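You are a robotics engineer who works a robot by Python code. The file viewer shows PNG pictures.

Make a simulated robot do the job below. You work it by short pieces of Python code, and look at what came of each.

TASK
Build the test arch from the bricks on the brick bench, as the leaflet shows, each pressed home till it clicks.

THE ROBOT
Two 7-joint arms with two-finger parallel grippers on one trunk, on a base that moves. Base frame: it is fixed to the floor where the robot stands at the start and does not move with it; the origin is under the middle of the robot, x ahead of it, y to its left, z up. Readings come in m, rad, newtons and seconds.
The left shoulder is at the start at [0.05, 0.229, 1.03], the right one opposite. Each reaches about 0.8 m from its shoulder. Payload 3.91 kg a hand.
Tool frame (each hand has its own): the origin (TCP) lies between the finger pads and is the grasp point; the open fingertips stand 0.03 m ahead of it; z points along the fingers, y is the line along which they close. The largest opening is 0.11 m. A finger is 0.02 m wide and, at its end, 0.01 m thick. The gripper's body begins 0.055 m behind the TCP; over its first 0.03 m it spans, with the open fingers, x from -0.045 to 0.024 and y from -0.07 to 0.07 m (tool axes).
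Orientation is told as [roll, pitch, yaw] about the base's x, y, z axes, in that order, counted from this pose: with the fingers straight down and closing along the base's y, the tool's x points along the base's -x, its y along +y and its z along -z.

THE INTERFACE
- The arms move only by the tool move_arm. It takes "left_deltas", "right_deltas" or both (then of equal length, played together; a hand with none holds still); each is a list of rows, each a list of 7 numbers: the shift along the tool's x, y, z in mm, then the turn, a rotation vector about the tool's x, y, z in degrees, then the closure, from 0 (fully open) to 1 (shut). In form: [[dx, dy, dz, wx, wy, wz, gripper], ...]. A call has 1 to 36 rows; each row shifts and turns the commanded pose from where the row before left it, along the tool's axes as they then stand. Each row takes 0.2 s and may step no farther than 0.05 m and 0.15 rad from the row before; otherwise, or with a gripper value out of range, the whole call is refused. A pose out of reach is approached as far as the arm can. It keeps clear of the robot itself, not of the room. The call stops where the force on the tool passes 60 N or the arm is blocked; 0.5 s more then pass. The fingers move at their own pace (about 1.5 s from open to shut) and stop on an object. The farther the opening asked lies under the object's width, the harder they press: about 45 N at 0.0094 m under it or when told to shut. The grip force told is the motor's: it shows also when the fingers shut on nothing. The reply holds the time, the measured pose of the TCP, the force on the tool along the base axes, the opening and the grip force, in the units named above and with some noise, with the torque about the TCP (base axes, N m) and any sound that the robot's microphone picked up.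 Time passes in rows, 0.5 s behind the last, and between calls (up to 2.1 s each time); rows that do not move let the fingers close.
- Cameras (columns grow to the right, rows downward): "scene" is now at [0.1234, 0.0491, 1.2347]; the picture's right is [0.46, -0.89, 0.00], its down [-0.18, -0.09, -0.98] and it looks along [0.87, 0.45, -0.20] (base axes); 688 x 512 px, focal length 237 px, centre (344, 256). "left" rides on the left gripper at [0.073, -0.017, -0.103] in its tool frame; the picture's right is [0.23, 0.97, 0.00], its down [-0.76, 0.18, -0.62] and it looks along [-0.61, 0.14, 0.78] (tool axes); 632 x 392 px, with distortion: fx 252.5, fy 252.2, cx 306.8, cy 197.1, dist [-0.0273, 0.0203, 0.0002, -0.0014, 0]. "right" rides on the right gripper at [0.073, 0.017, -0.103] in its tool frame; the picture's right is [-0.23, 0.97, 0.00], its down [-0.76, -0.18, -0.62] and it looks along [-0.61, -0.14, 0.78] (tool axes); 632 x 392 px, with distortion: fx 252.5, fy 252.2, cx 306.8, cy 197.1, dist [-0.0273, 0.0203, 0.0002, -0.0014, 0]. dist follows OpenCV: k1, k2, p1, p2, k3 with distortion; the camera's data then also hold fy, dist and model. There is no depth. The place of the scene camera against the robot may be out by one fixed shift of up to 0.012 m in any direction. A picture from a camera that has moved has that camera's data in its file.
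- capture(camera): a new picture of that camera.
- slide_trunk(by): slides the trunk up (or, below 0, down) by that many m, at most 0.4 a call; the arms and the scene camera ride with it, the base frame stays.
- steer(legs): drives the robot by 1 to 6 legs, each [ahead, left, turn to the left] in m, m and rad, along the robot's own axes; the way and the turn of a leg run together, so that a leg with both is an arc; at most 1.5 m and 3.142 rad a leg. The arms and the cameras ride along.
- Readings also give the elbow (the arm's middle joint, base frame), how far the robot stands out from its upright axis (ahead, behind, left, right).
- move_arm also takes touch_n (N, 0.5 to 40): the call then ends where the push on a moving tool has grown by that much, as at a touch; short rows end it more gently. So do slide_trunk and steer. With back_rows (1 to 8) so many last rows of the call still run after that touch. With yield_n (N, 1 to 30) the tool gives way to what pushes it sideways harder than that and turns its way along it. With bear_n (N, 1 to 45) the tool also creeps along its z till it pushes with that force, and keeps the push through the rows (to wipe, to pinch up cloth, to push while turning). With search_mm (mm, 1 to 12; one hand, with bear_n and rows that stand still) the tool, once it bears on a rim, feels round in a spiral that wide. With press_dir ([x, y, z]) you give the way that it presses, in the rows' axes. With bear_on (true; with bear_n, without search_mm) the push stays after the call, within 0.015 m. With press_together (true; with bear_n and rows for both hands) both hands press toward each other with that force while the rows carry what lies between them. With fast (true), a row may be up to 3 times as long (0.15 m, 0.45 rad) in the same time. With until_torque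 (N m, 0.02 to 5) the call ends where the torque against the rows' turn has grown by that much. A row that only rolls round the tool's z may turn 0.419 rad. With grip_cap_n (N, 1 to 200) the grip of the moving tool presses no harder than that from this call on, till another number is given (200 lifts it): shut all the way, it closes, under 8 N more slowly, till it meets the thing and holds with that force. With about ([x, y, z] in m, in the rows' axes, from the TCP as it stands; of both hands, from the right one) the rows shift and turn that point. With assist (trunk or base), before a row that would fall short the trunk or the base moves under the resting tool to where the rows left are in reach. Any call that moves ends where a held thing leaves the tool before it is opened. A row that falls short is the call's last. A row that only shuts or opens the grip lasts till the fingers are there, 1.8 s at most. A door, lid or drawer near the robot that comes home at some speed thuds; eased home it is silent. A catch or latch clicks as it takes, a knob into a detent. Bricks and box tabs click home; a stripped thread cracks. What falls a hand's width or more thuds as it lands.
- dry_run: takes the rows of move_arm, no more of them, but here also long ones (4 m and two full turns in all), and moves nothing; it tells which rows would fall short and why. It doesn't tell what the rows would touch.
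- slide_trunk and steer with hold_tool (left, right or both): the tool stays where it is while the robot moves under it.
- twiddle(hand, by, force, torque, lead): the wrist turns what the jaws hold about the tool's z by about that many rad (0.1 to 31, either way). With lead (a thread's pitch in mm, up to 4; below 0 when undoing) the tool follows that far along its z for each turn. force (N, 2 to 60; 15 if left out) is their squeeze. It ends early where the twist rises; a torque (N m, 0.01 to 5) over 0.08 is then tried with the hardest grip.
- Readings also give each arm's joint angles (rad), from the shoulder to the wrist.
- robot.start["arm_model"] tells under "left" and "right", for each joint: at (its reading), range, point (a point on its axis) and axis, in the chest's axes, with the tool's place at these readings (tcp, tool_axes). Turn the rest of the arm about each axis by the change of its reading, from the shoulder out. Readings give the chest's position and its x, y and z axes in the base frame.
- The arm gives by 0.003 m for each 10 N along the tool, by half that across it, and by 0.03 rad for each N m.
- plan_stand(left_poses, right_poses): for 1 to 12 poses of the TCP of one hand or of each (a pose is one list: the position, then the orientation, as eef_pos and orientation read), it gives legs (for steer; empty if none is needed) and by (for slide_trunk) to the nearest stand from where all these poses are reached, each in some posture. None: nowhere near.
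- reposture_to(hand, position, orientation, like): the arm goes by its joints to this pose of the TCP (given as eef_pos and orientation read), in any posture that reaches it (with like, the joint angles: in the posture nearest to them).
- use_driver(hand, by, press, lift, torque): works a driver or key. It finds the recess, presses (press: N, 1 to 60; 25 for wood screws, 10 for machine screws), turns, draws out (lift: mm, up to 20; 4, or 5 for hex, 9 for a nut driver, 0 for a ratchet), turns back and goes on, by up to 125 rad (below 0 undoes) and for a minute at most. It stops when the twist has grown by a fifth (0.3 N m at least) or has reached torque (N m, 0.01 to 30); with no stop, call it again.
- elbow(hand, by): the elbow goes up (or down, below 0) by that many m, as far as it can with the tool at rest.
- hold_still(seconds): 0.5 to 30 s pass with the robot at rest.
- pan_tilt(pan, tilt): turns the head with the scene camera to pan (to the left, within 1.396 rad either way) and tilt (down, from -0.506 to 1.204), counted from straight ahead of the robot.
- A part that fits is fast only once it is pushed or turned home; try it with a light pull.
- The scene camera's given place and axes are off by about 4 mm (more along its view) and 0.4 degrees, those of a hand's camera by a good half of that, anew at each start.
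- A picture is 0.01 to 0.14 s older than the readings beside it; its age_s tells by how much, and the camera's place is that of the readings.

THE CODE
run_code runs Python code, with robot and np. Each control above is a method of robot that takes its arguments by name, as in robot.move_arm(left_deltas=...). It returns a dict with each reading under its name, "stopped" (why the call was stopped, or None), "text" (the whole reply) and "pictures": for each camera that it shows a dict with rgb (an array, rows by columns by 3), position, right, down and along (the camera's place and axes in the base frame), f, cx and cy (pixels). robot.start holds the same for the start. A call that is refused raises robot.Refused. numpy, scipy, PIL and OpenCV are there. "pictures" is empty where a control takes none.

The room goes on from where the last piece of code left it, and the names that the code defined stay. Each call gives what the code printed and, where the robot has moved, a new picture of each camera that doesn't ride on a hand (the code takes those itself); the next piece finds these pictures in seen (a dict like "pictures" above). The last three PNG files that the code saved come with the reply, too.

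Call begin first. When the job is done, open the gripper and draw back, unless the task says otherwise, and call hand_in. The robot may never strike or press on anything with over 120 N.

Request:
begin()

```text
The code runs in /workdir/runs/start0.
clock: 0.0
left_eef_pos: [0.3424, 0.3527, 1.0583]
left_orientation: [-0.001, 0.0, 0.0]
left_contact_force: [0.0, 0.1, 0.4]
left_torque: [0.03, -0.02, -0.04]
left_gripper_width: 0.1104
left_gripper_force: 0.1
left_joint angles: [-0.07, 2.126, 0.459, 1.906, 2.22, -1.695, 0.527]
left_elbow: [0.0786, 0.4888, 1.2005]
right_eef_pos: [0.4146, 0.022, 1.1091]
right_orientation: [0.0, 0.001, 0.001]
right_contact_force: [-0.5, -0.2, -0.4]
right_torque: [0.04, 0.0, 0.01]
right_gripper_width: 0.1102
right_gripper_force: 0.0
right_joint angles: [2.002, 0.075, -1.258, 1.248, -1.237, 2.011, -1.826]
right_elbow: [0.3288, -0.2335, 1.1657]
trunk travel left (down, up): [-0.25, 0.253]
robot x, y, heading: [0.001, -0.0012, -0.002]
stands out: [0.461, 0.295, 0.562, 0.301]
chest position: [0.0008, -0.0004, 1.0308]
chest axes: [[1.0, 0.0, 0.0], [0.0, 1.0, 0.0], [0.0, 0.0, 1.0]]
head pan, tilt: [0.48, 0.206]
at 0 s; pictures: scene
```

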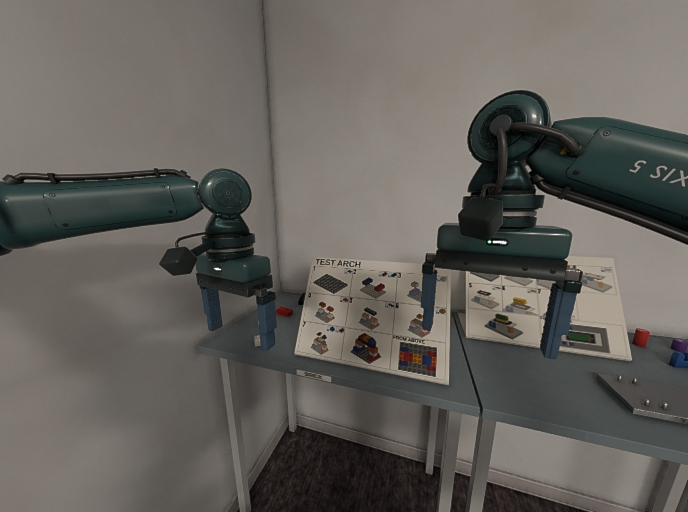

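```python
from PIL import Image
import cv2, json
print(robot.start.keys())
print(robot.start['arm_model'])
def save(p,name,scale=1):
    im=Image.fromarray(p['rgb'])
    if scale!=1: im=im.resize((int(im.width*scale),int(im.height*scale)),Image.LANCZOS)
    im.save(name)
r=robot.pan_tilt(pan=-0.3,tilt=0.5)
print(r['text'])
c=robot.capture(camera='scene'); save(c['pictures']['scene'],'a.png',1.5)
print({k:v for k,v in c['pictures']['scene'].items() if k!='rgb'})
c=robot.capture(camera='left'); save(c['pictures']['left'],'b.png',1.5)
c=robot.capture(camera='right'); save(c['pictures']['right'],'c.png',1.5)
print({k:v for k,v in c['pictures']['right'].items() if k!='rgb'})
```

```text
dict_keys(['stopped', 'text', 'clock', 'left_eef_pos', 'left_orientation', 'left_contact_force', 'left_torque', 'left_gripper_width', 'left_gripper_force', 'left_joint angles', 'left_elbow', 'right_eef_pos', 'right_orientation', 'right_contact_force', 'right_torque', 'right_gripper_width', 'right_gripper_force', 'right_joint angles', 'right_elbow', 'trunk travel left (down, up)', 'robot x, y, heading', 'stands out', 'chest position', 'chest axes', 'head pan, tilt', 'pictures', 'arm_model'])
{'left': {'at': [-0.06912, 2.12546, 0.4592, 1.90573, 2.21936, -1.69489, 0.52796], 'range': [[-1.15192, 2.96706], [-0.40143, 2.56563], [-2.56563, 2.56563], [0.03491, 2.51327], [-2.86234, 2.86234], [-2.00713, 2.00713], [-3.00197, 3.00197]], 'point': [[0.05, 0.1646, 0.0], [0.05, 0.229, 0.0], [0.0534, 0.3081, 0.0489], [0.0797, 0.4879, 0.1691], [0.1687, 0.4544, 0.193], [0.3436, 0.3524, 0.2183], [0.3436, 0.3524, 0.1633]], 'axis': [[0.0, -1.0, 0.0], [0.9976, 0.0, -0.0691], [-0.0364, -0.8501, -0.5253], [0.3895, 0.472, -0.7909], [-0.8572, 0.4999, -0.1238], [-0.5038, -0.8638, 0.0001], [0.0001, 0.0, 1.0]], 'slides':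 [False, False, False, False, False, False, False], 'tcp': [0.3436, 0.3524, 0.0283], 'tool_axes': [[-1.0, 0.0001, 0.0001], [0.0001, 1.0, 0.0], [-0.0001, 0.0, -1.0]]}, 'right': {'at': [2.00137, 0.07575, -1.25821, 1.24774, -1.23674, 2.00992, -1.82579], 'range': [[-1.15192, 2.96706], [-0.40143, 2.56563], [-2.56563, 2.56563], [0.03491, 2.51327], [-2.86234, 2.86234], [-2.00713, 2.00713], [-3.00197, 3.00197]], 'point': [[0.05, -0.1646, 0.0], [0.05, -0.229, 0.0], [0.1343, -0.236, 0.0387], [0.3296, -0.2335, 0.1352], [0.3691, -0.1568, 0.182], [0.4156, 0.0218, 0.2688], [0.4156, 0.0218, 0.2138]], 'axis': [[0.0, -1.0, 0.0], [0.4174, 0.0, -0.9087], [0.9061, -0.0756, 0.4162], [-0.4183, -0.3066, 0.855], [0.2279, 0.8758, 0.4256], [-0.9678, 0.2517, 0.0002], [-0.0001, 0.0005, -1.0]], 'slides': [False, False, False, False, False, False, False], 'tcp': [0.4156, 0.0219, 0.0788], 'tool_axes': [[-1.0, -0.0005, 0.0001], [-0.0005, 1.0, 0.0005], [-0.0001, 0.0005, -1.0]]}}
clock: 1.5
left_eef_pos: [0.3424, 0.3527, 1.0583]
left_orientation: [-0.001, 0.0, 0.0]
left_contact_force: [0.0, 0.2, -0.4]
left_torque: [0.03, 0.0, 0.0]
left_gripper_width: 0.1104
left_gripper_force: 0.1
left_joint angles: [-0.07, 2.126, 0.459, 1.906, 2.22, -1.695, 0.527]
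left_elbow: [0.0786, 0.4888, 1.2005]
right_eef_pos: [0.4146, 0.022, 1.1091]
right_orientation: [0.0, 0.001, 0.001]
right_contact_force: [-0.1, -0.1, 0.4]
right_torque: [0.02, 0.01, 0.01]
right_gripper_width: 0.1102
right_gripper_force: 0.1
right_joint angles: [2.002, 0.075, -1.258, 1.248, -1.237, 2.011, -1.826]
right_elbow: [0.3288, -0.2335, 1.1657]
trunk travel left (down, up): [-0.25, 0.253]
robot x, y, heading: [0.001, -0.0012, -0.002]
stands out: [0.461, 0.295, 0.562, 0.301]
chest position: [0.0008, -0.0004, 1.0308]
chest axes: [[1.0, 0.0, 0.0], [0.0, 1.0, 0.0], [0.0, 0.0, 1.0]]
head pan, tilt: [-0.3, 0.499]
{'position': array([ 0.1273, -0.0303,  1.2038]), 'right': array([-0.2958, -0.9552,  0.    ]), 'down': array([-0.4578,  0.1418, -0.8777]), 'along': array([ 0.8384, -0.2596, -0.4792]), 'f': 237.4, 'cx': 344.0, 'cy': 256.0, 'age_s': 0.025}
{'position': array([0.343 , 0.0381, 1.213 ]), 'right': array([2.263e-01, 9.741e-01, 8.000e-04]), 'down': array([ 0.7629, -0.1777,  0.6216]), 'along': array([ 0.6056, -0.1401, -0.7833]), 'f': 252.5, 'cx': 306.8, 'cy': 197.1, 'fy': 252.2, 'dist': array([-0.0273,  0.0203,  0.0002, -0.0014,  0.    ]), 'model': 'radial', 'age_s': 0.054}
at 2 s; pictures: scene, a.png, b.png, c.png
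```

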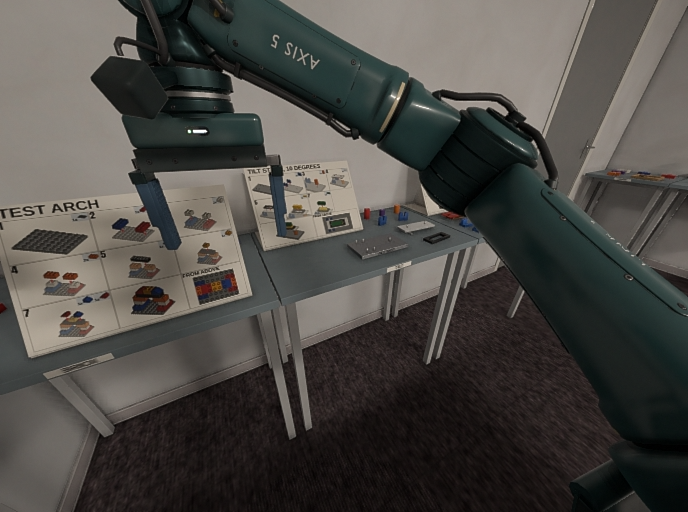

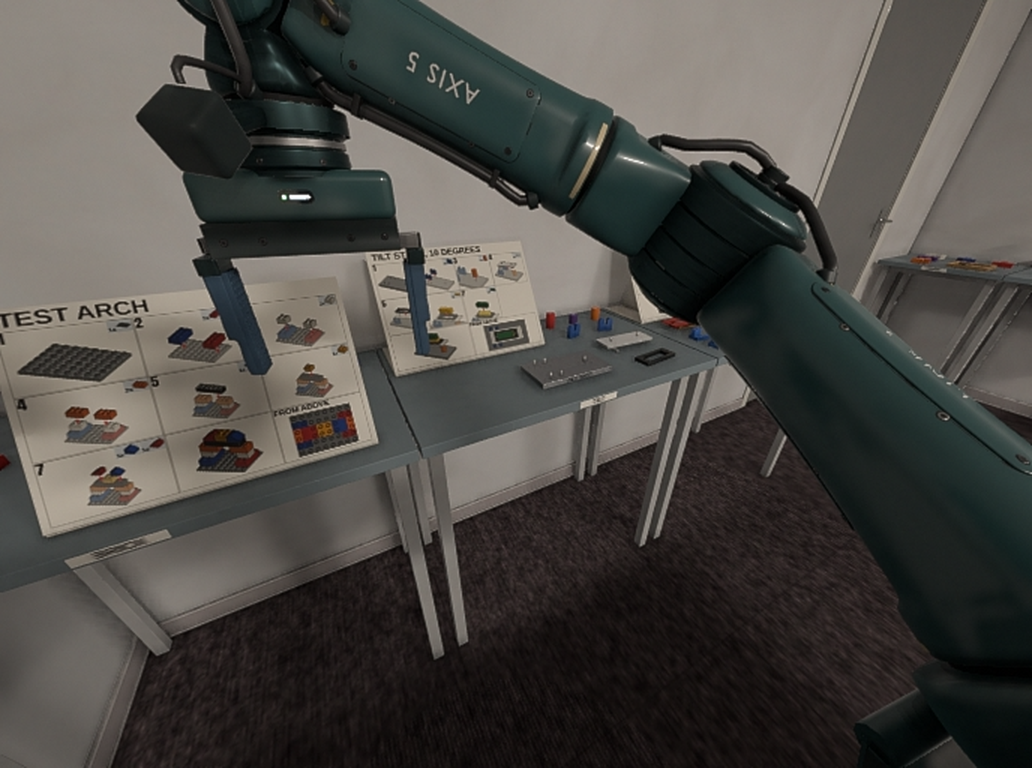

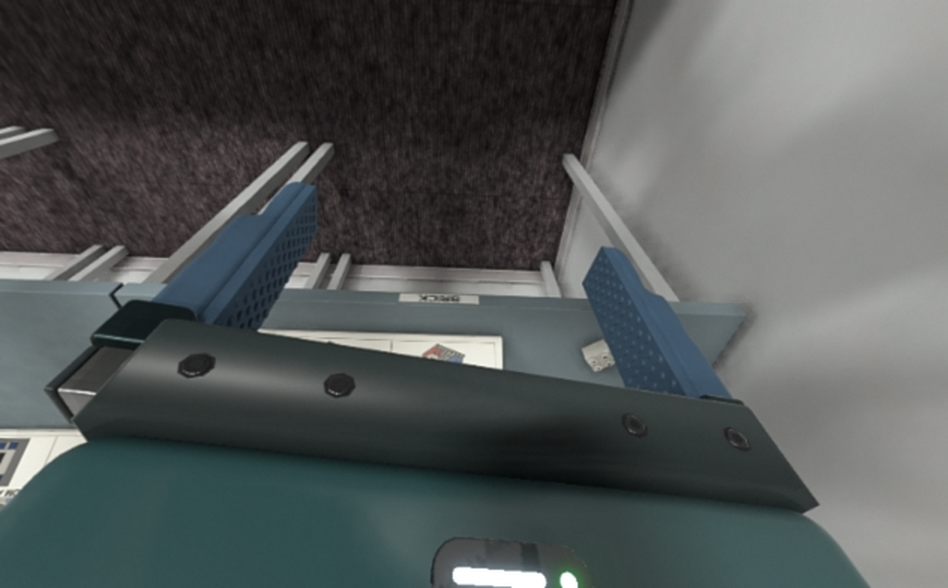

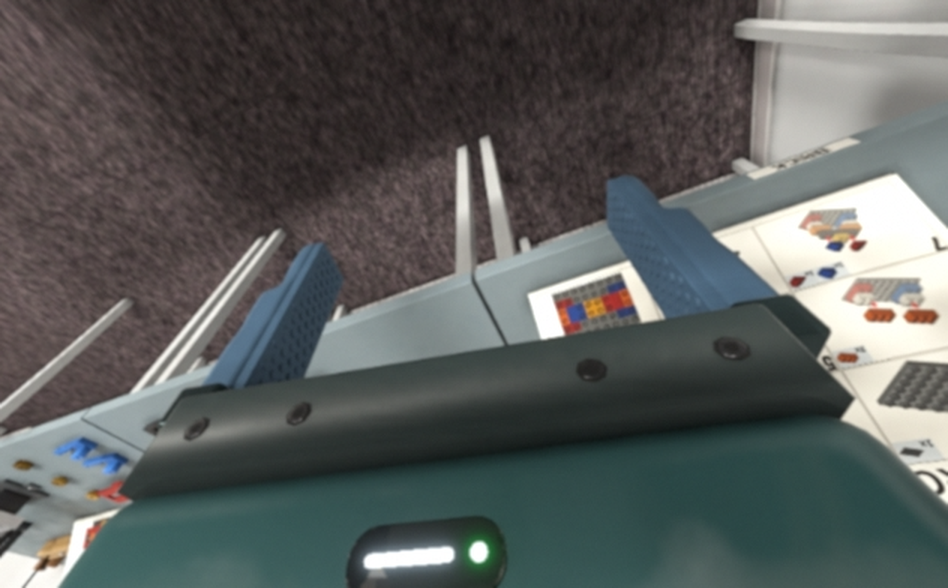

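```python
ims=[]
for i,(pan,tilt) in enumerate([(0.55,0.55),(-1.3,0.3),(1.39,0.3)]):
    robot.pan_tilt(pan=pan,tilt=tilt)
    c=robot.capture(camera='scene'); save(c['pictures']['scene'],'abc'[i]+'.png',1.8)
    ims.append(c['pictures']['scene'])
```

```text
at 8 s; pictures: scene, a.png, b.png, c.png
```

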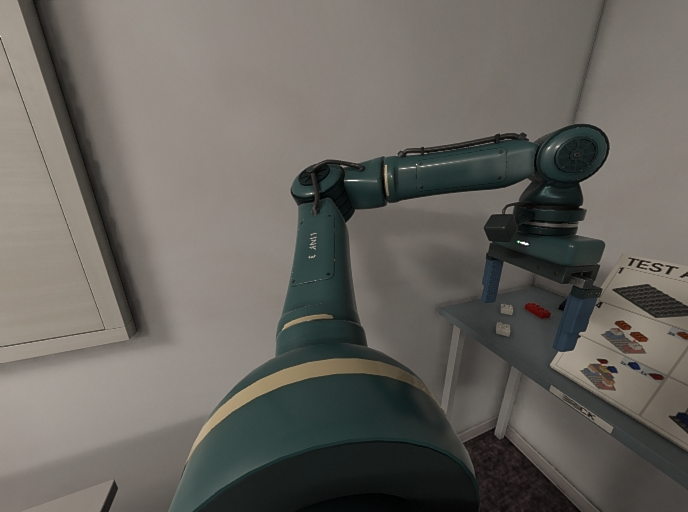

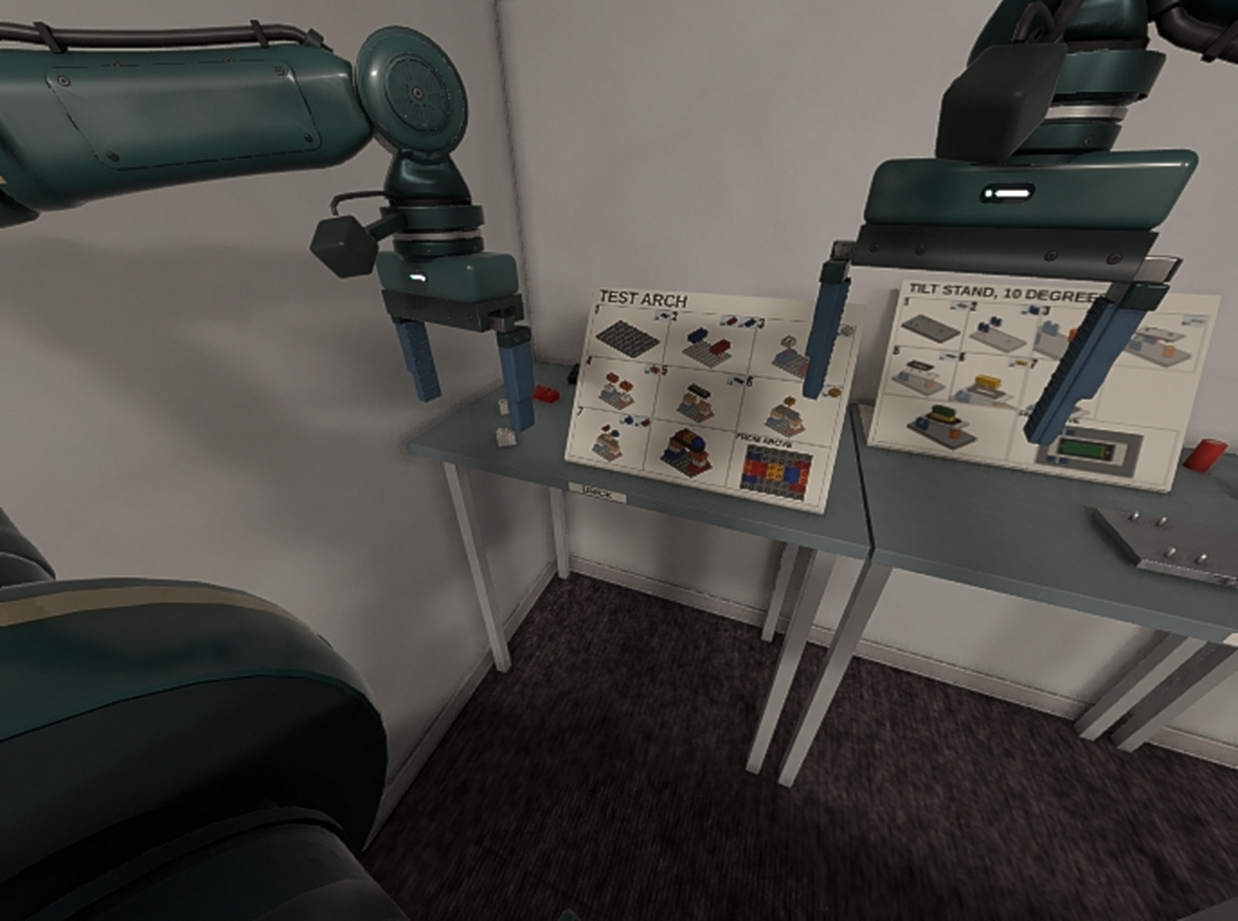

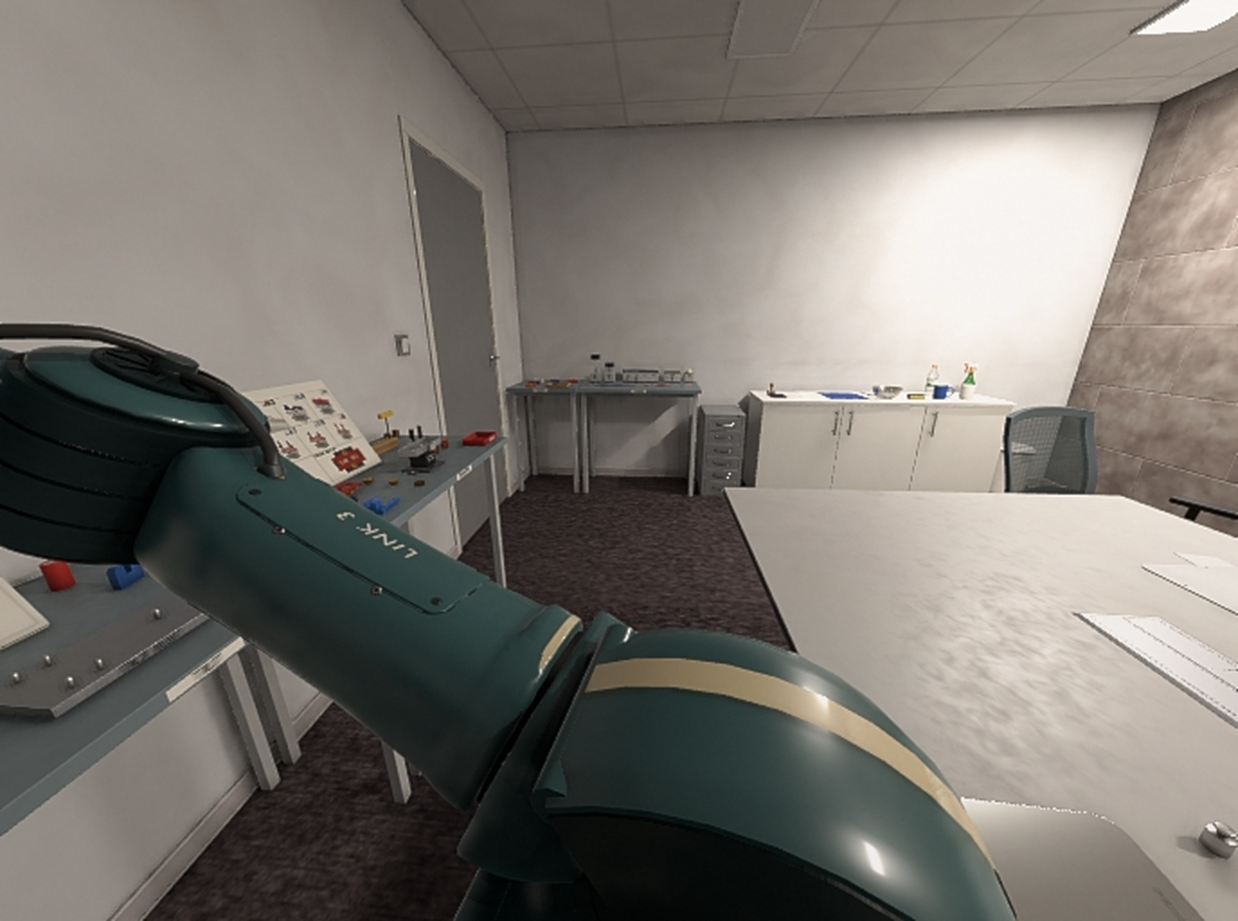

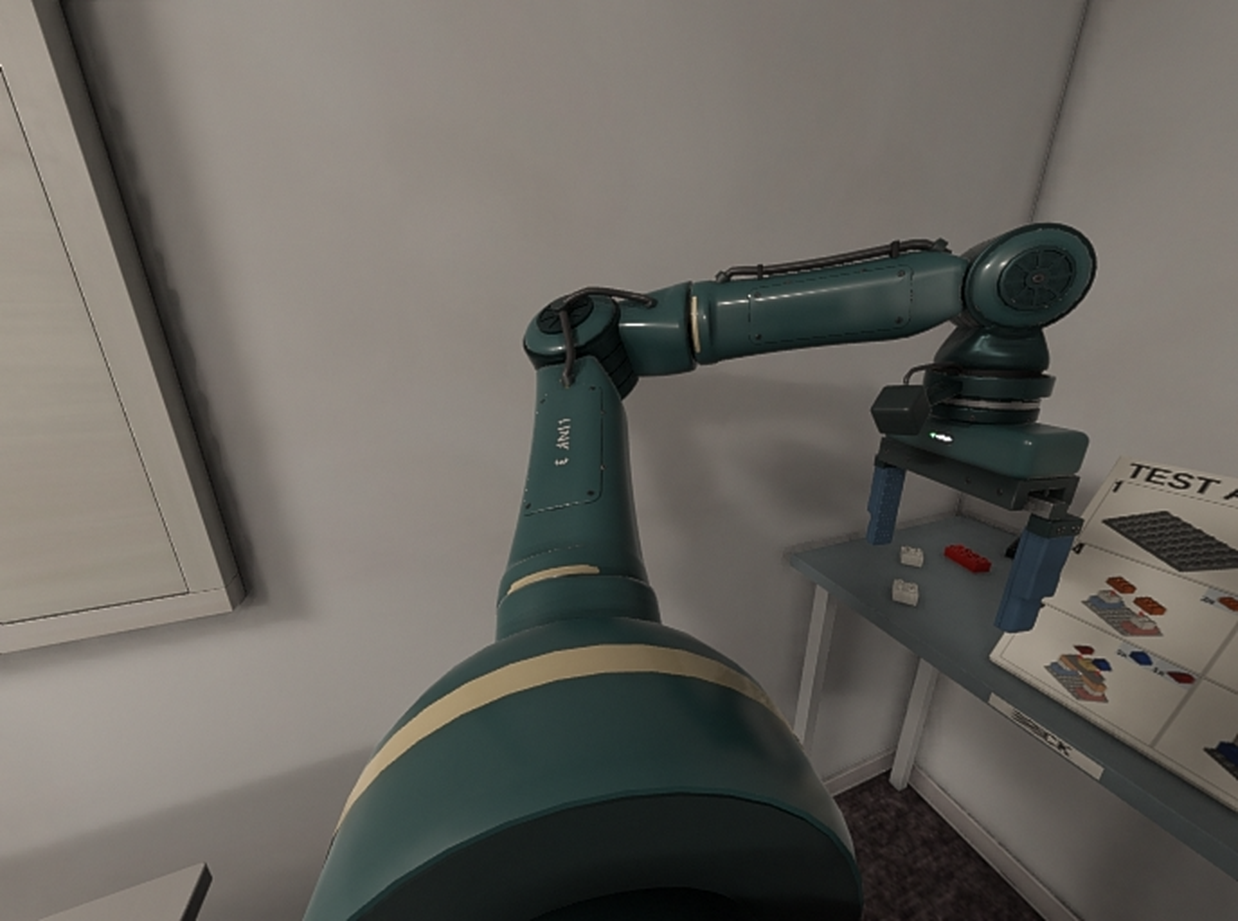

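```python
robot.pan_tilt(pan=0.5,tilt=0.55)
p0=robot.capture(camera='scene')['pictures']['scene']
r=robot.slide_trunk(by=0.24)
print(r['text'])
p1=robot.capture(camera='scene')['pictures']['scene']
save(p0,'a.png',2); save(p1,'b.png',2)
for p in (p0,p1): print({k:v for k,v in p.items() if k!='rgb'})
```

```text
clock: 13.2
left_eef_pos: [0.3427, 0.3515, 1.2969]
left_orientation: [-0.001, 0.0, 0.0]
left_contact_force: [0.0, 0.6, 0.8]
left_torque: [0.0, 0.05, -0.01]
left_gripper_width: 0.1104
left_gripper_force: 0.0
left_joint angles: [-0.07, 2.128, 0.463, 1.901, 2.222, -1.7, 0.527]
left_elbow: [0.081, 0.4908, 1.4366]
right_eef_pos: [0.4154, 0.0216, 1.3484]
right_orientation: [0.0, 0.001, 0.001]
right_contact_force: [0.0, 0.2, -0.7]
right_torque: [-0.02, 0.0, 0.0]
right_gripper_width: 0.1102
right_gripper_force: 0.1
right_joint angles: [2.007, 0.075, -1.26, 1.243, -1.232, 2.011, -1.827]
right_elbow: [0.3274, -0.2343, 1.4075]
trunk travel left (down, up): [-0.49, 0.013]
robot x, y, heading: [0.001, -0.0012, -0.002]
stands out: [0.46, 0.295, 0.561, 0.301]
chest position: [0.0008, -0.0006, 1.2673]
chest axes: [[1.0, 0.0, 0.0], [0.0, 1.0, 0.0], [0.0, 0.0, 1.0]]
head pan, tilt: [0.499, 0.55]
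{'position': array([0.118 , 0.0485, 1.1987]), 'right': array([ 0.4794, -0.8776,  0.    ]), 'down': array([-0.4586, -0.2505, -0.8526]), 'along': array([ 0.7482,  0.4087, -0.5226]), 'f': 237.4, 'cx': 344.0, 'cy': 256.0, 'age_s': 0.035}
{'position': array([0.118 , 0.0485, 1.4362]), 'right': array([ 0.4793, -0.8777,  0.    ]), 'down': array([-0.4587, -0.2505, -0.8526]), 'along': array([ 0.7483,  0.4086, -0.5226]), 'f': 237.4, 'cx': 344.0, 'cy': 256.0, 'age_s': 0.036}
at 13 s; pictures: scene, a.png, b.png
```

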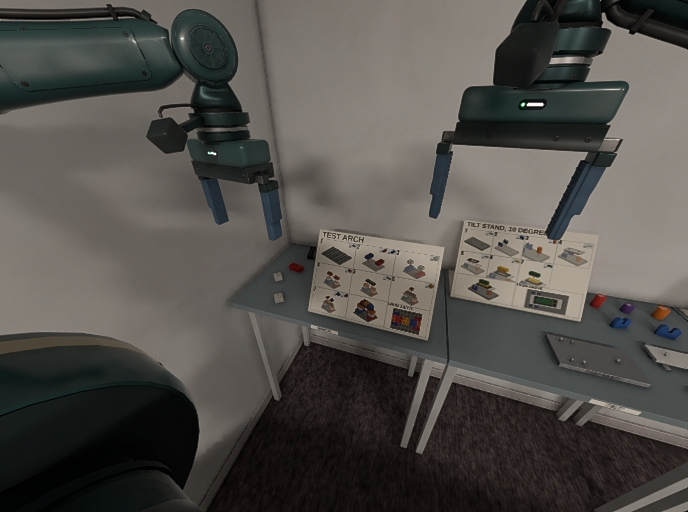

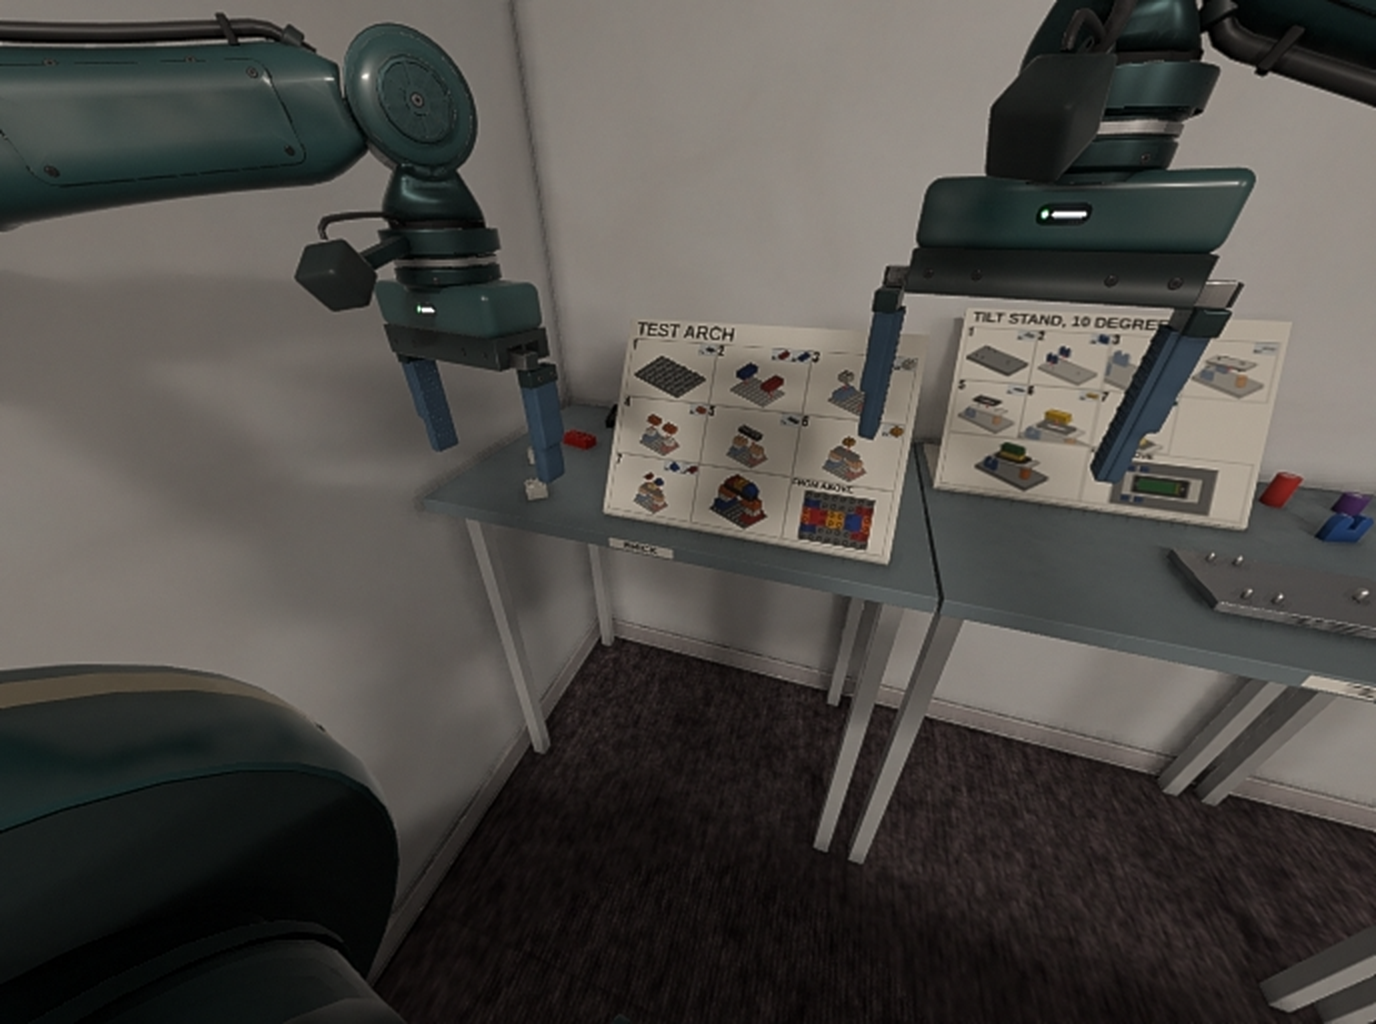

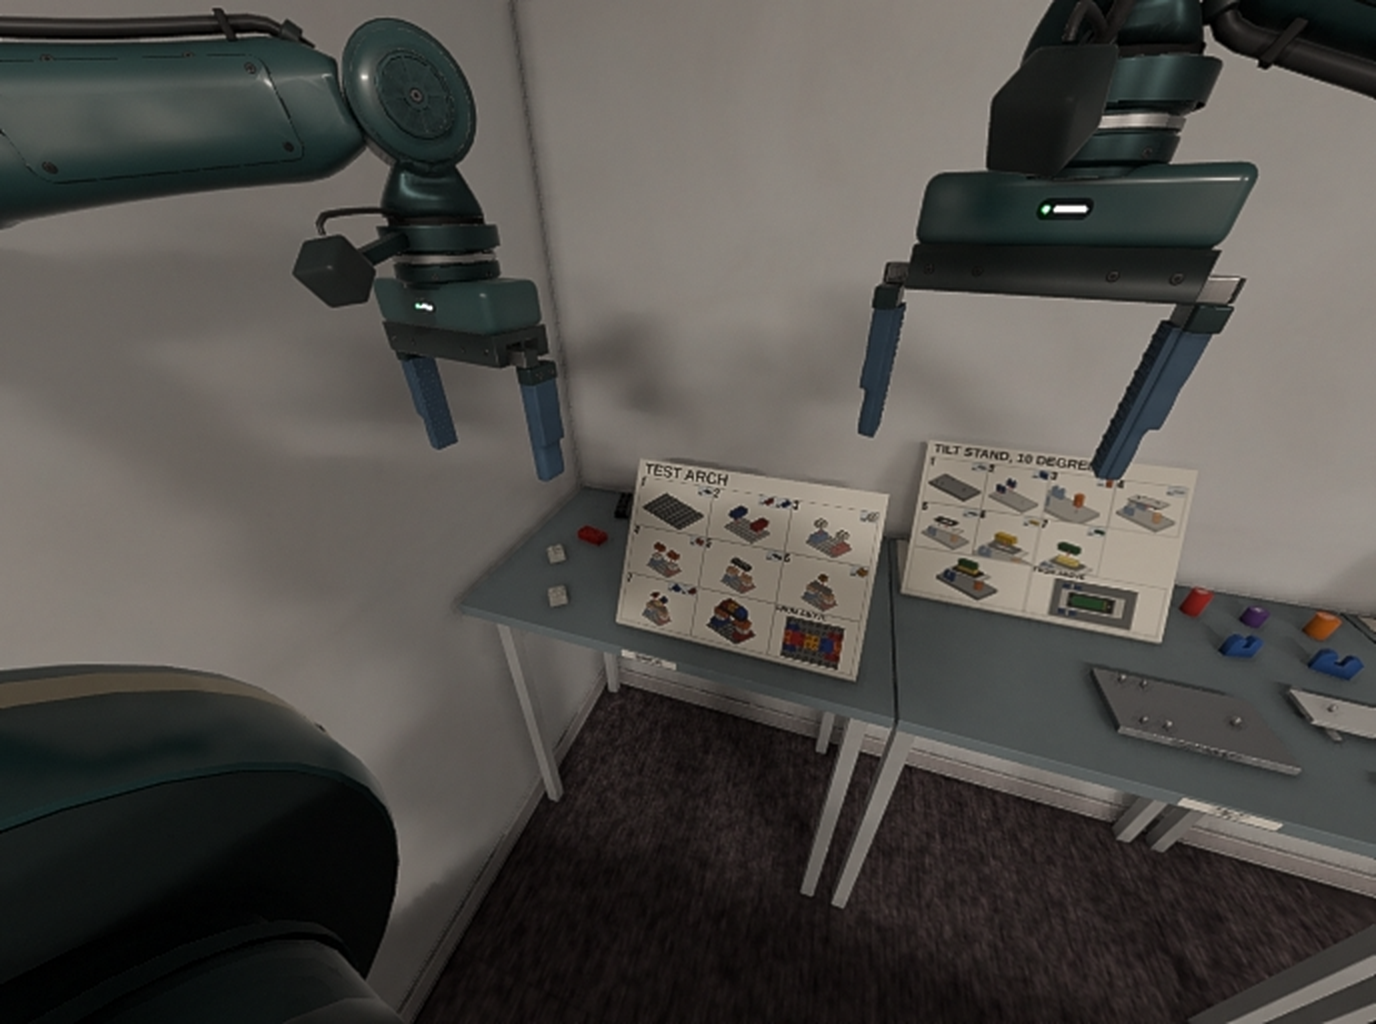

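```python
def ray(p,u,v):
    if 'dist' in p:
        K=np.array([[p['f'],0,p['cx']],[0,p['fy'],p['cy']],[0,0,1]])
        x,y=cv2.undistortPoints(np.array([[[u,v]]],float),K,np.array(p['dist']))[0,0]
    else:
        x=(u-p['cx'])/p['f']; y=(v-p['cy'])/p['f']
    d=x*np.array(p['right'])+y*np.array(p['down'])+np.array(p['along'])
    return np.array(p['position']),d/np.linalg.norm(d)
def tri(obs):
    A=np.zeros((3,3));b=np.zeros(3);rs=[]
    for p,u,v in obs:
        o,d=ray(p,u,v);M=np.eye(3)-np.outer(d,d);A+=M;b+=M@o;rs.append((o,M))
    X=np.linalg.solve(A,b)
    return X,[round(np.linalg.norm(M@(X-o)),4) for o,M in rs]
def onz(p,u,v,z):
    o,d=ray(p,u,v);return o+d*(z-o[2])/d[2]
def proj(p,X):
    X=np.atleast_2d(X)-np.array(p['position'])
    x=X@p['right'];y=X@p['down'];z=X@p['along']
    x=x/z;y=y/z
    if 'dist' in p:
        k1,k2,p1_,p2_,k3=p['dist'];r2=x*x+y*y;f=1+k1*r2+k2*r2*r2+k3*r2**3
        x,y=x*f+2*p1_*x*y+p2_*(r2+2*x*x), y*f+p1_*(r2+2*y*y)+2*p2_*x*y
        return np.stack([x*p['f']+p['cx'],y*p['fy']+p['cy']],-1)
    return np.stack([x*p['f']+p['cx'],y*p['f']+p['cy']],-1)
np.set_printoptions(precision=4,suppress=True,linewidth=150)
pts={'leaf TL':((634,320),(641,459)),'leaf BL':((604,512),(616,622)),'leaf BR':((888,562),(856,680)),'leafTR':((930,336),(889,494)),
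'bench FL':((421,499),(458,603)),'bench FR':((941,599),(895,719)),'bench BL':((565,405),(581,487)),'white1':((537,489),(557,595)),'red':((580,439),(593,535)),'leg':((541,752),(555,800))}
for k,(a,b) in pts.items():
    print(k,*tri([(p0,a[0]/2,a[1]/2),(p1,b[0]/2,b[1]/2)]))
```

```text
leaf TL [0.7675 0.4998 1.0672] [np.float64(0.0006), np.float64(0.0006)]
leaf BL [0.6155 0.4713 0.8068] [np.float64(0.0001), np.float64(0.0001)]
leaf BR [0.6946 0.0561 0.8072] [np.float64(0.0005), np.float64(0.0005)]
leafTR [0.841  0.0827 1.0702] [np.float64(0.0005), np.float64(0.0005)]
bench FL [0.5176 0.7848 0.7939] [np.float64(0.0015), np.float64(0.0015)]
bench FR [ 0.6538 -0.0115  0.8033] [np.float64(0.0011), np.float64(0.0011)]
bench BL [0.9936 0.8735 0.8032] [np.float64(0.0062), np.float64(0.0062)]
white1 [0.6185 0.6154 0.8089] [np.float64(0.0), np.float64(0.0)]
red [0.8074 0.6756 0.8187] [np.float64(0.0009), np.float64(0.0009)]
leg [0.5781 0.7389 0.0089] [np.float64(0.0011), np.float64(0.0011)]
at 13 s; pictures: none, as the robot has not moved
```

```python
from scipy.spatial.transform import Rotation as Rot
R0=np.diag([-1.,1,-1])
def Rof(o): return Rot.from_euler('xyz',o).as_matrix()@R0
def oof(R): return Rot.from_matrix(R@R0).as_euler('xyz')
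S={}
def upd(r):
    S.update({k:v for k,v in r.items() if k not in('pictures','text')}); return r
def cap(cam):
    c=robot.capture(camera=cam); upd(c); return c['pictures'][cam]
def pose(h): return np.array(S[h+'_eef_pos']),Rof(S[h+'_orientation'])
def brief(h=None):
    for hh in ([h] if h else ['left','right']):
        print(hh,'pos',S[hh+'_eef_pos'],'ori',S[hh+'_orientation'],'F',S[hh+'_contact_force'],'T',S[hh+'_torque'],'w',S[hh+'_gripper_width'],'gf',S[hh+'_gripper_force'],'elb',S[hh+'_elbow'],'stopped',S.get('stopped'))
r=upd(robot.steer(legs=[[0,0,0.17],[0.22,0,0]]))
print(r['text'])
robot.pan_tilt(pan=0.35,tilt=0.75)
p2=cap('scene'); save(p2,'a.png',2)
print(S.keys())
```

```text
clock: 15.9
left_eef_pos: [0.4904, 0.4415, 1.2976]
left_orientation: [0.0, -0.001, 0.172]
left_contact_force: [-0.3, -0.5, 0.8]
left_torque: [-0.01, 0.0, 0.0]
left_gripper_width: 0.1104
left_gripper_force: 0.0
left_joint angles: [-0.07, 2.128, 0.464, 1.901, 2.222, -1.7, 0.527]
left_elbow: [0.208, 0.5326, 1.4352]
right_eef_pos: [0.6181, 0.1291, 1.3484]
right_orientation: [0.0, 0.001, 0.174]
right_contact_force: [0.7, 0.2, -0.2]
right_torque: [-0.02, 0.0, 0.01]
right_gripper_width: 0.1102
right_gripper_force: 0.1
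right_joint angles: [2.007, 0.073, -1.26, 1.241, -1.232, 2.011, -1.829]
right_elbow: [0.5738, -0.1385, 1.4032]
trunk travel left (down, up): [-0.488, 0.015]
robot x, y, heading: [0.2145, 0.0366, 0.176]
stands out: [0.461, 0.295, 0.561, 0.301]
chest position: [0.2134, 0.0361, 1.2666]
chest axes: [[0.9852, 0.1715, -0.0006], [-0.1715, 0.9852, 0.0], [0.0006, 0.0001, 1.0]]
head pan, tilt: [0.499, 0.55]
dict_keys(['stopped', 'clock', 'left_eef_pos', 'left_orientation', 'left_contact_force', 'left_torque', 'left_gripper_width', 'left_gripper_force', 'left_joint angles', 'left_elbow', 'right_eef_pos', 'right_orientation', 'right_contact_force', 'right_torque', 'right_gripper_width', 'right_gripper_force', 'right_joint angles', 'right_elbow', 'trunk travel left (down, up)', 'robot x, y, heading', 'stands out', 'chest position', 'chest axes', 'head pan, tilt', 'taken'])
at 17 s; pictures: scene, a.png
```

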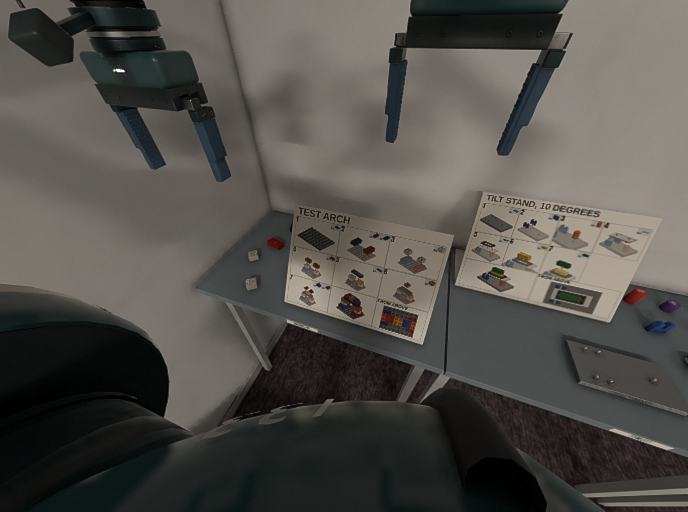

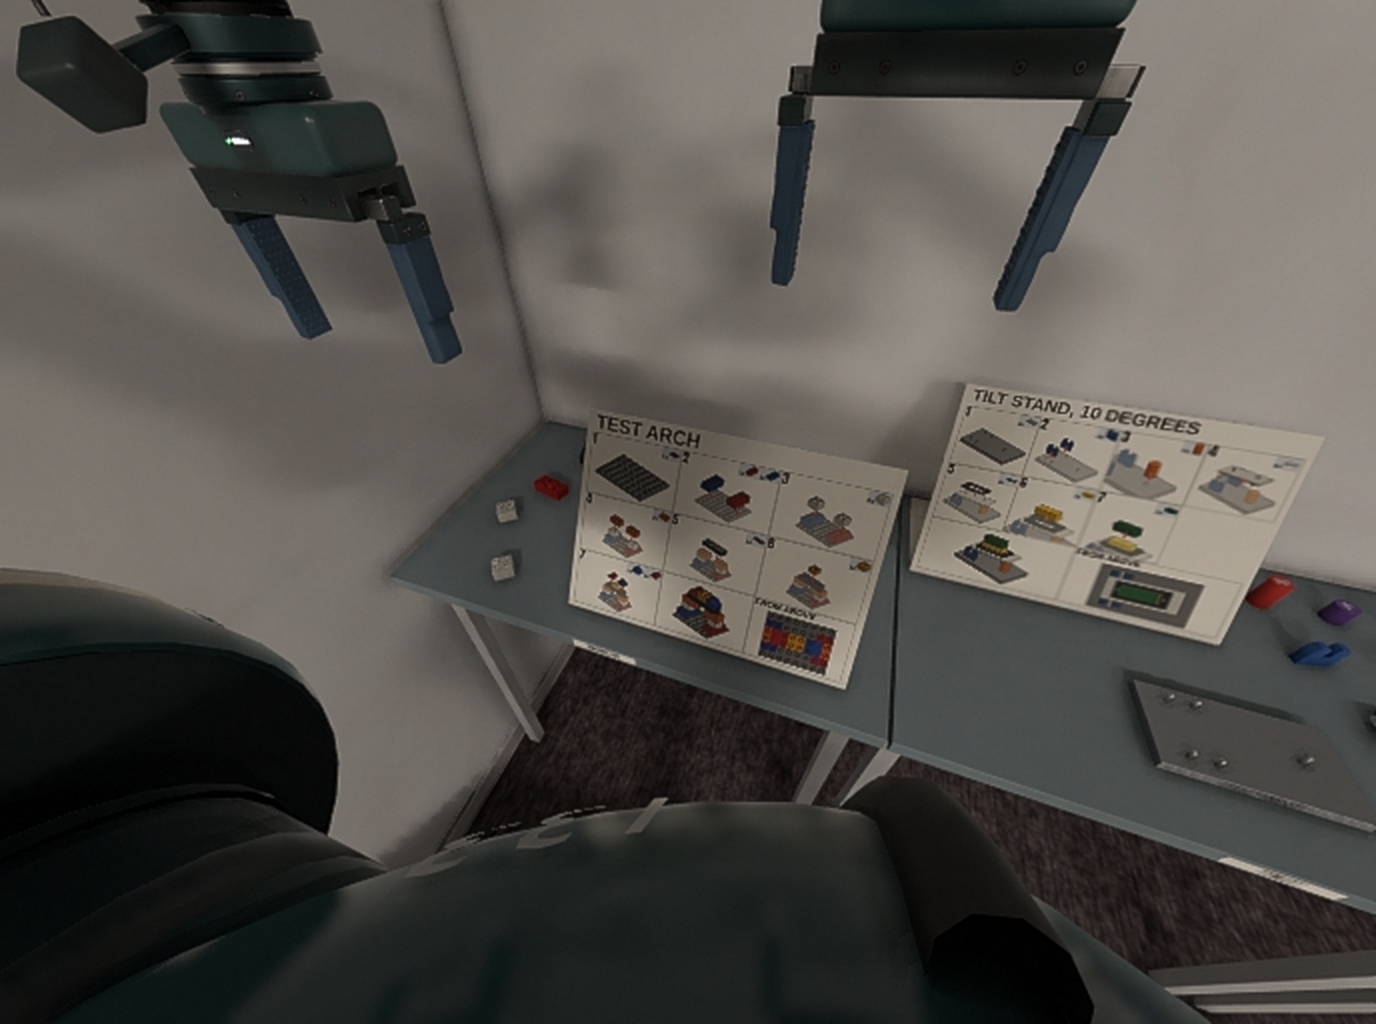

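```python
TH=0.17
RB=Rot.from_euler('z',TH).as_matrix()
def B(u,v,z): return RB@np.array([u,v,z])
def toB(X): return np.asarray(X)@RB
def RBo(yaw=0,pitch=0,roll=0): # degrees, bench axes
    return RB@Rot.from_euler('xyz',[roll,pitch,yaw],degrees=True).as_matrix()@R0
G={'left':0.0,'right':0.0}
def rows_between(P,R,P2,R2,g,step=0.03,astep=0.1,nmin=1):
    dp=P2-P; rv=Rot.from_matrix(R.T@R2).as_rotvec()
    n=int(max(nmin,np.ceil(np.linalg.norm(dp)/step),np.ceil(np.linalg.norm(rv)/astep)))
    rows=[];Rc=R.copy()
    for i in range(n):
        rows.append(list(Rc.T@dp/n*1000)+list(np.degrees(rv/n))+[g])
        Rc=Rc@Rot.from_rotvec(rv/n).as_matrix()
    return [[float(x) for x in r] for r in rows]
def plan(h,wps,g=None,step=0.03,astep=0.1):
    P,R=pose(h); rows=[]
    if g is None: g=G[h]
    for P2,R2 in wps:
        if P2 is None:P2=P
        if R2 is None:R2=R
        rows+=rows_between(P,R,np.array(P2),R2,g,step,astep);P,R=np.array(P2),R2
    return rows
def dry(h,wps):
    rows=plan(h,wps,step=0.05,astep=0.15)
    r=robot.dry_run(**{h+'_deltas':rows[:36]}); return r['text']
def go(h,wps,g=None,step=0.03,astep=0.1,**kw):
    rows=plan(h,wps,g,step,astep)
    if g is not None: G[h]=g
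    for i in range(0,len(rows),36):
        r=upd(robot.move_arm(**{h+'_deltas':rows[i:i+36]},**kw))
        if r['stopped']: print('STOP',r['stopped']); break
    return r
def bb(h):
    P,R=pose(h)
    print(h,'B',toB(P),'rpy',Rot.from_matrix(RB.T@R@R0).as_euler('xyz',degrees=True).round(2),'F',toB(S[h+'_contact_force']).round(1),'T',toB(S[h+'_torque']).round(2),'w',S[h+'_gripper_width'],'gf',S[h+'_gripper_force'],'elb',toB(S[h+'_elbow']).round(3))
bb('left');bb('right')
print(dry('left',[(B(0.80,0.28,1.28),RBo())]))
```

```text
left B [0.558  0.3522 1.2976] rpy [ 0.   -0.06  0.11] F [-0.4 -0.4  0.8] T [-0.01  0.    0.  ] w 0.1104 gf 0.0 elb [0.295 0.49  1.435]
right B [0.631  0.0227 1.3484] rpy [-0.    0.06  0.23] F [ 0.7  0.1 -0.2] T [-0.02  0.    0.01] w 0.1102 gf 0.1 elb [ 0.542 -0.234  1.403]
left hand would fall short: row 6 (row 6: joint 1, 2 at its end (1 is at the shoulder); short by 0.021 m and 0.0 rad; another posture of the arm reaches the last pose; with assist the robot looks for a place from which the rows are in reach)
at 17 s; pictures: scene
```

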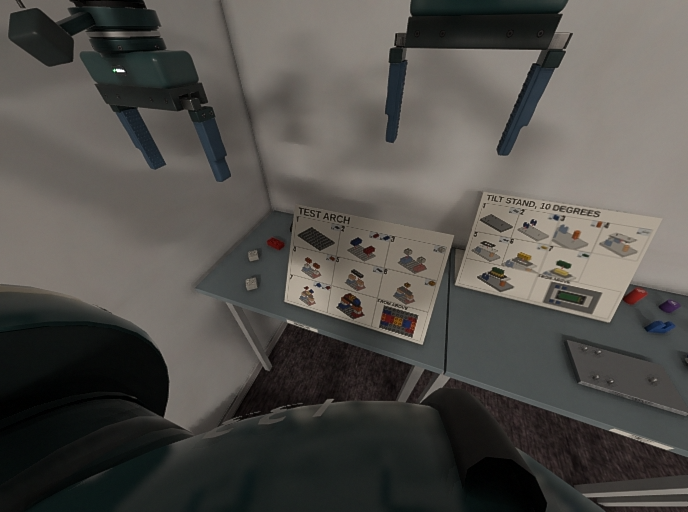

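```python
from scipy.optimize import least_squares
AM=robot.start['arm_model']
def fk_chest(h,q):
    m=AM[h];R=np.eye(3);t=np.zeros(3);pts=[]
    for i in range(7):
        a=np.array(m['axis'][i]);a/=np.linalg.norm(a);p=np.array(m['point'][i])
        pts.append(R@p+t)
        Ri=Rot.from_rotvec(a*(q[i]-m['at'][i])).as_matrix()
        t=R@(p-Ri@p)+t;R=R@Ri
    return R@np.array(m['tcp'])+t,R@np.array(m['tool_axes']).T,np.array(pts)
def chest(): return np.array(S['chest position']),np.array(S['chest axes']).T
def fk(h,q,ch=None):
    c,Rc=ch or chest();P,R,pts=fk_chest(h,q);return Rc@P+c,Rc@R,pts@Rc.T+c
for h in('left','right'):
    P,R,pts=fk(h,S[h+'_joint angles']);print(P,pose(h)[0],oof(R),pts[3],S[h+'_elbow'])
def ik(h,P,R,q0,ch=None,w=0.002,marg=0.05):
    rg=np.array(AM[h]['range']);lo=rg[:,0]+marg;hi=rg[:,1]-marg
    q0=np.clip(q0,lo+1e-3,hi-1e-3)
    def f(q):
        p,r,_=fk(h,q,ch);return np.r_[p-P,0.2*Rot.from_matrix(r@R.T).as_rotvec(),w*(q-q0)]
    s=least_squares(f,q0,bounds=(lo,hi));return s.x,np.linalg.norm(s.fun[:6])
def iks(h,P,R,n=25,ch=None):
    rg=np.array(AM[h]['range']);out=[];rs=np.random.RandomState(0)
    for i in range(n):
        q,e=ik(h,P,R,rs.uniform(rg[:,0],rg[:,1]),ch)
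        if e<0.002:
            out.append((np.min(np.minimum(q-rg[:,0],rg[:,1]-q)),q,toB(fk(h,q,ch)[2][3])))
    out.sort(key=lambda x:-x[0]);return out
for m,q,e in iks('left',B(0.80,0.28,1.28),RBo()): print(round(m,2),q.round(2),e.round(3))
```

```text
[0.4915 0.4421 1.2968] [0.4904 0.4415 1.2976] [0.0008 0.001  0.172 ] [0.2086 0.53   1.4364] [0.208, 0.5326, 1.4352]
[0.6187 0.1294 1.347 ] [0.6181 0.1291 1.3484] [0.0006 0.0017 0.1741] [ 0.5774 -0.1367  1.4031] [0.5738, -0.1385, 1.4032]
0.18 [ 2.09  0.47 -1.97  0.84 -1.14  1.77 -2.83] [0.517 0.353 1.401]
0.16 [ 2.24 -0.19  2.4   0.84  0.67  1.6   2.77] [0.517 0.183 1.444]
0.13 [ 1.98  0.5  -1.68  0.84 -1.36  1.87 -2.79] [0.525 0.36  1.376]
0.08 [ 1.91 -0.32  1.5   0.84  1.45  1.91  2.59] [0.549 0.15  1.367]
0.08 [ 1.95 -0.32  1.62  0.84 -1.8  -1.87 -0.54] [0.545 0.15  1.378]
0.05 [ 1.86 -0.32  1.39  0.84 -1.6  -1.96 -0.55] [0.553 0.151 1.356]
0.05 [ 2.26  0.35 -2.5   0.84 -0.69  1.61 -2.95] [0.504 0.324 1.442]
0.05 [ 1.86 -0.32  1.39  0.84  1.54  1.96  2.59] [0.553 0.151 1.356]
0.05 [ 1.89  0.5  -1.45  0.84  1.6  -1.96  0.36] [0.533 0.359 1.356]
0.05 [ 1.86 -0.32  1.39  0.84  1.54  1.96  2.59] [0.553 0.151 1.356]
0.05 [ 1.89  0.5  -1.45  0.84 -1.54  1.96 -2.78] [0.533 0.359 1.356]
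0.05 [ 1.86 -0.32  1.39  0.84 -1.6  -1.96 -0.55] [0.553 0.151 1.356]
0.05 [ 1.89  0.5  -1.45  0.84  1.6  -1.96  0.36] [0.533 0.36  1.356]
0.05 [ 1.86 -0.32  1.39  0.83 -1.6  -1.96 -0.55] [0.553 0.151 1.356]
0.05 [ 1.89  0.5  -1.45  0.84  1.6  -1.96  0.36] [0.533 0.359 1.356]
at 17 s; pictures: none, as the robot has not moved
```

```python
r=upd(robot.steer(legs=[[0.08,0,0]])); print(r['stopped'],S['robot x, y, heading'])
print(dry('left',[(B(0.82,0.33,1.29),RBo())]))
go('left',[(B(0.82,0.33,1.29),RBo())]); bb('left'); print(S['left_joint angles'])
l1=cap('left'); save(l1,'a.png',2)
```

```text
None [0.2908, 0.0453, 0.172]
every row is in reach
left B [0.8196 0.3306 1.2895] rpy [ 0.   -0.06  0.11] F [0.5 0.3 0. ] T [-0.02 -0.03  0.02] w 0.1104 gf 0.0 elb [0.532 0.408 1.443]
[-0.761, 2.487, 0.822, 1.187, 2.203, -1.651, 0.316]
at 21 s; pictures: scene, a.png
```

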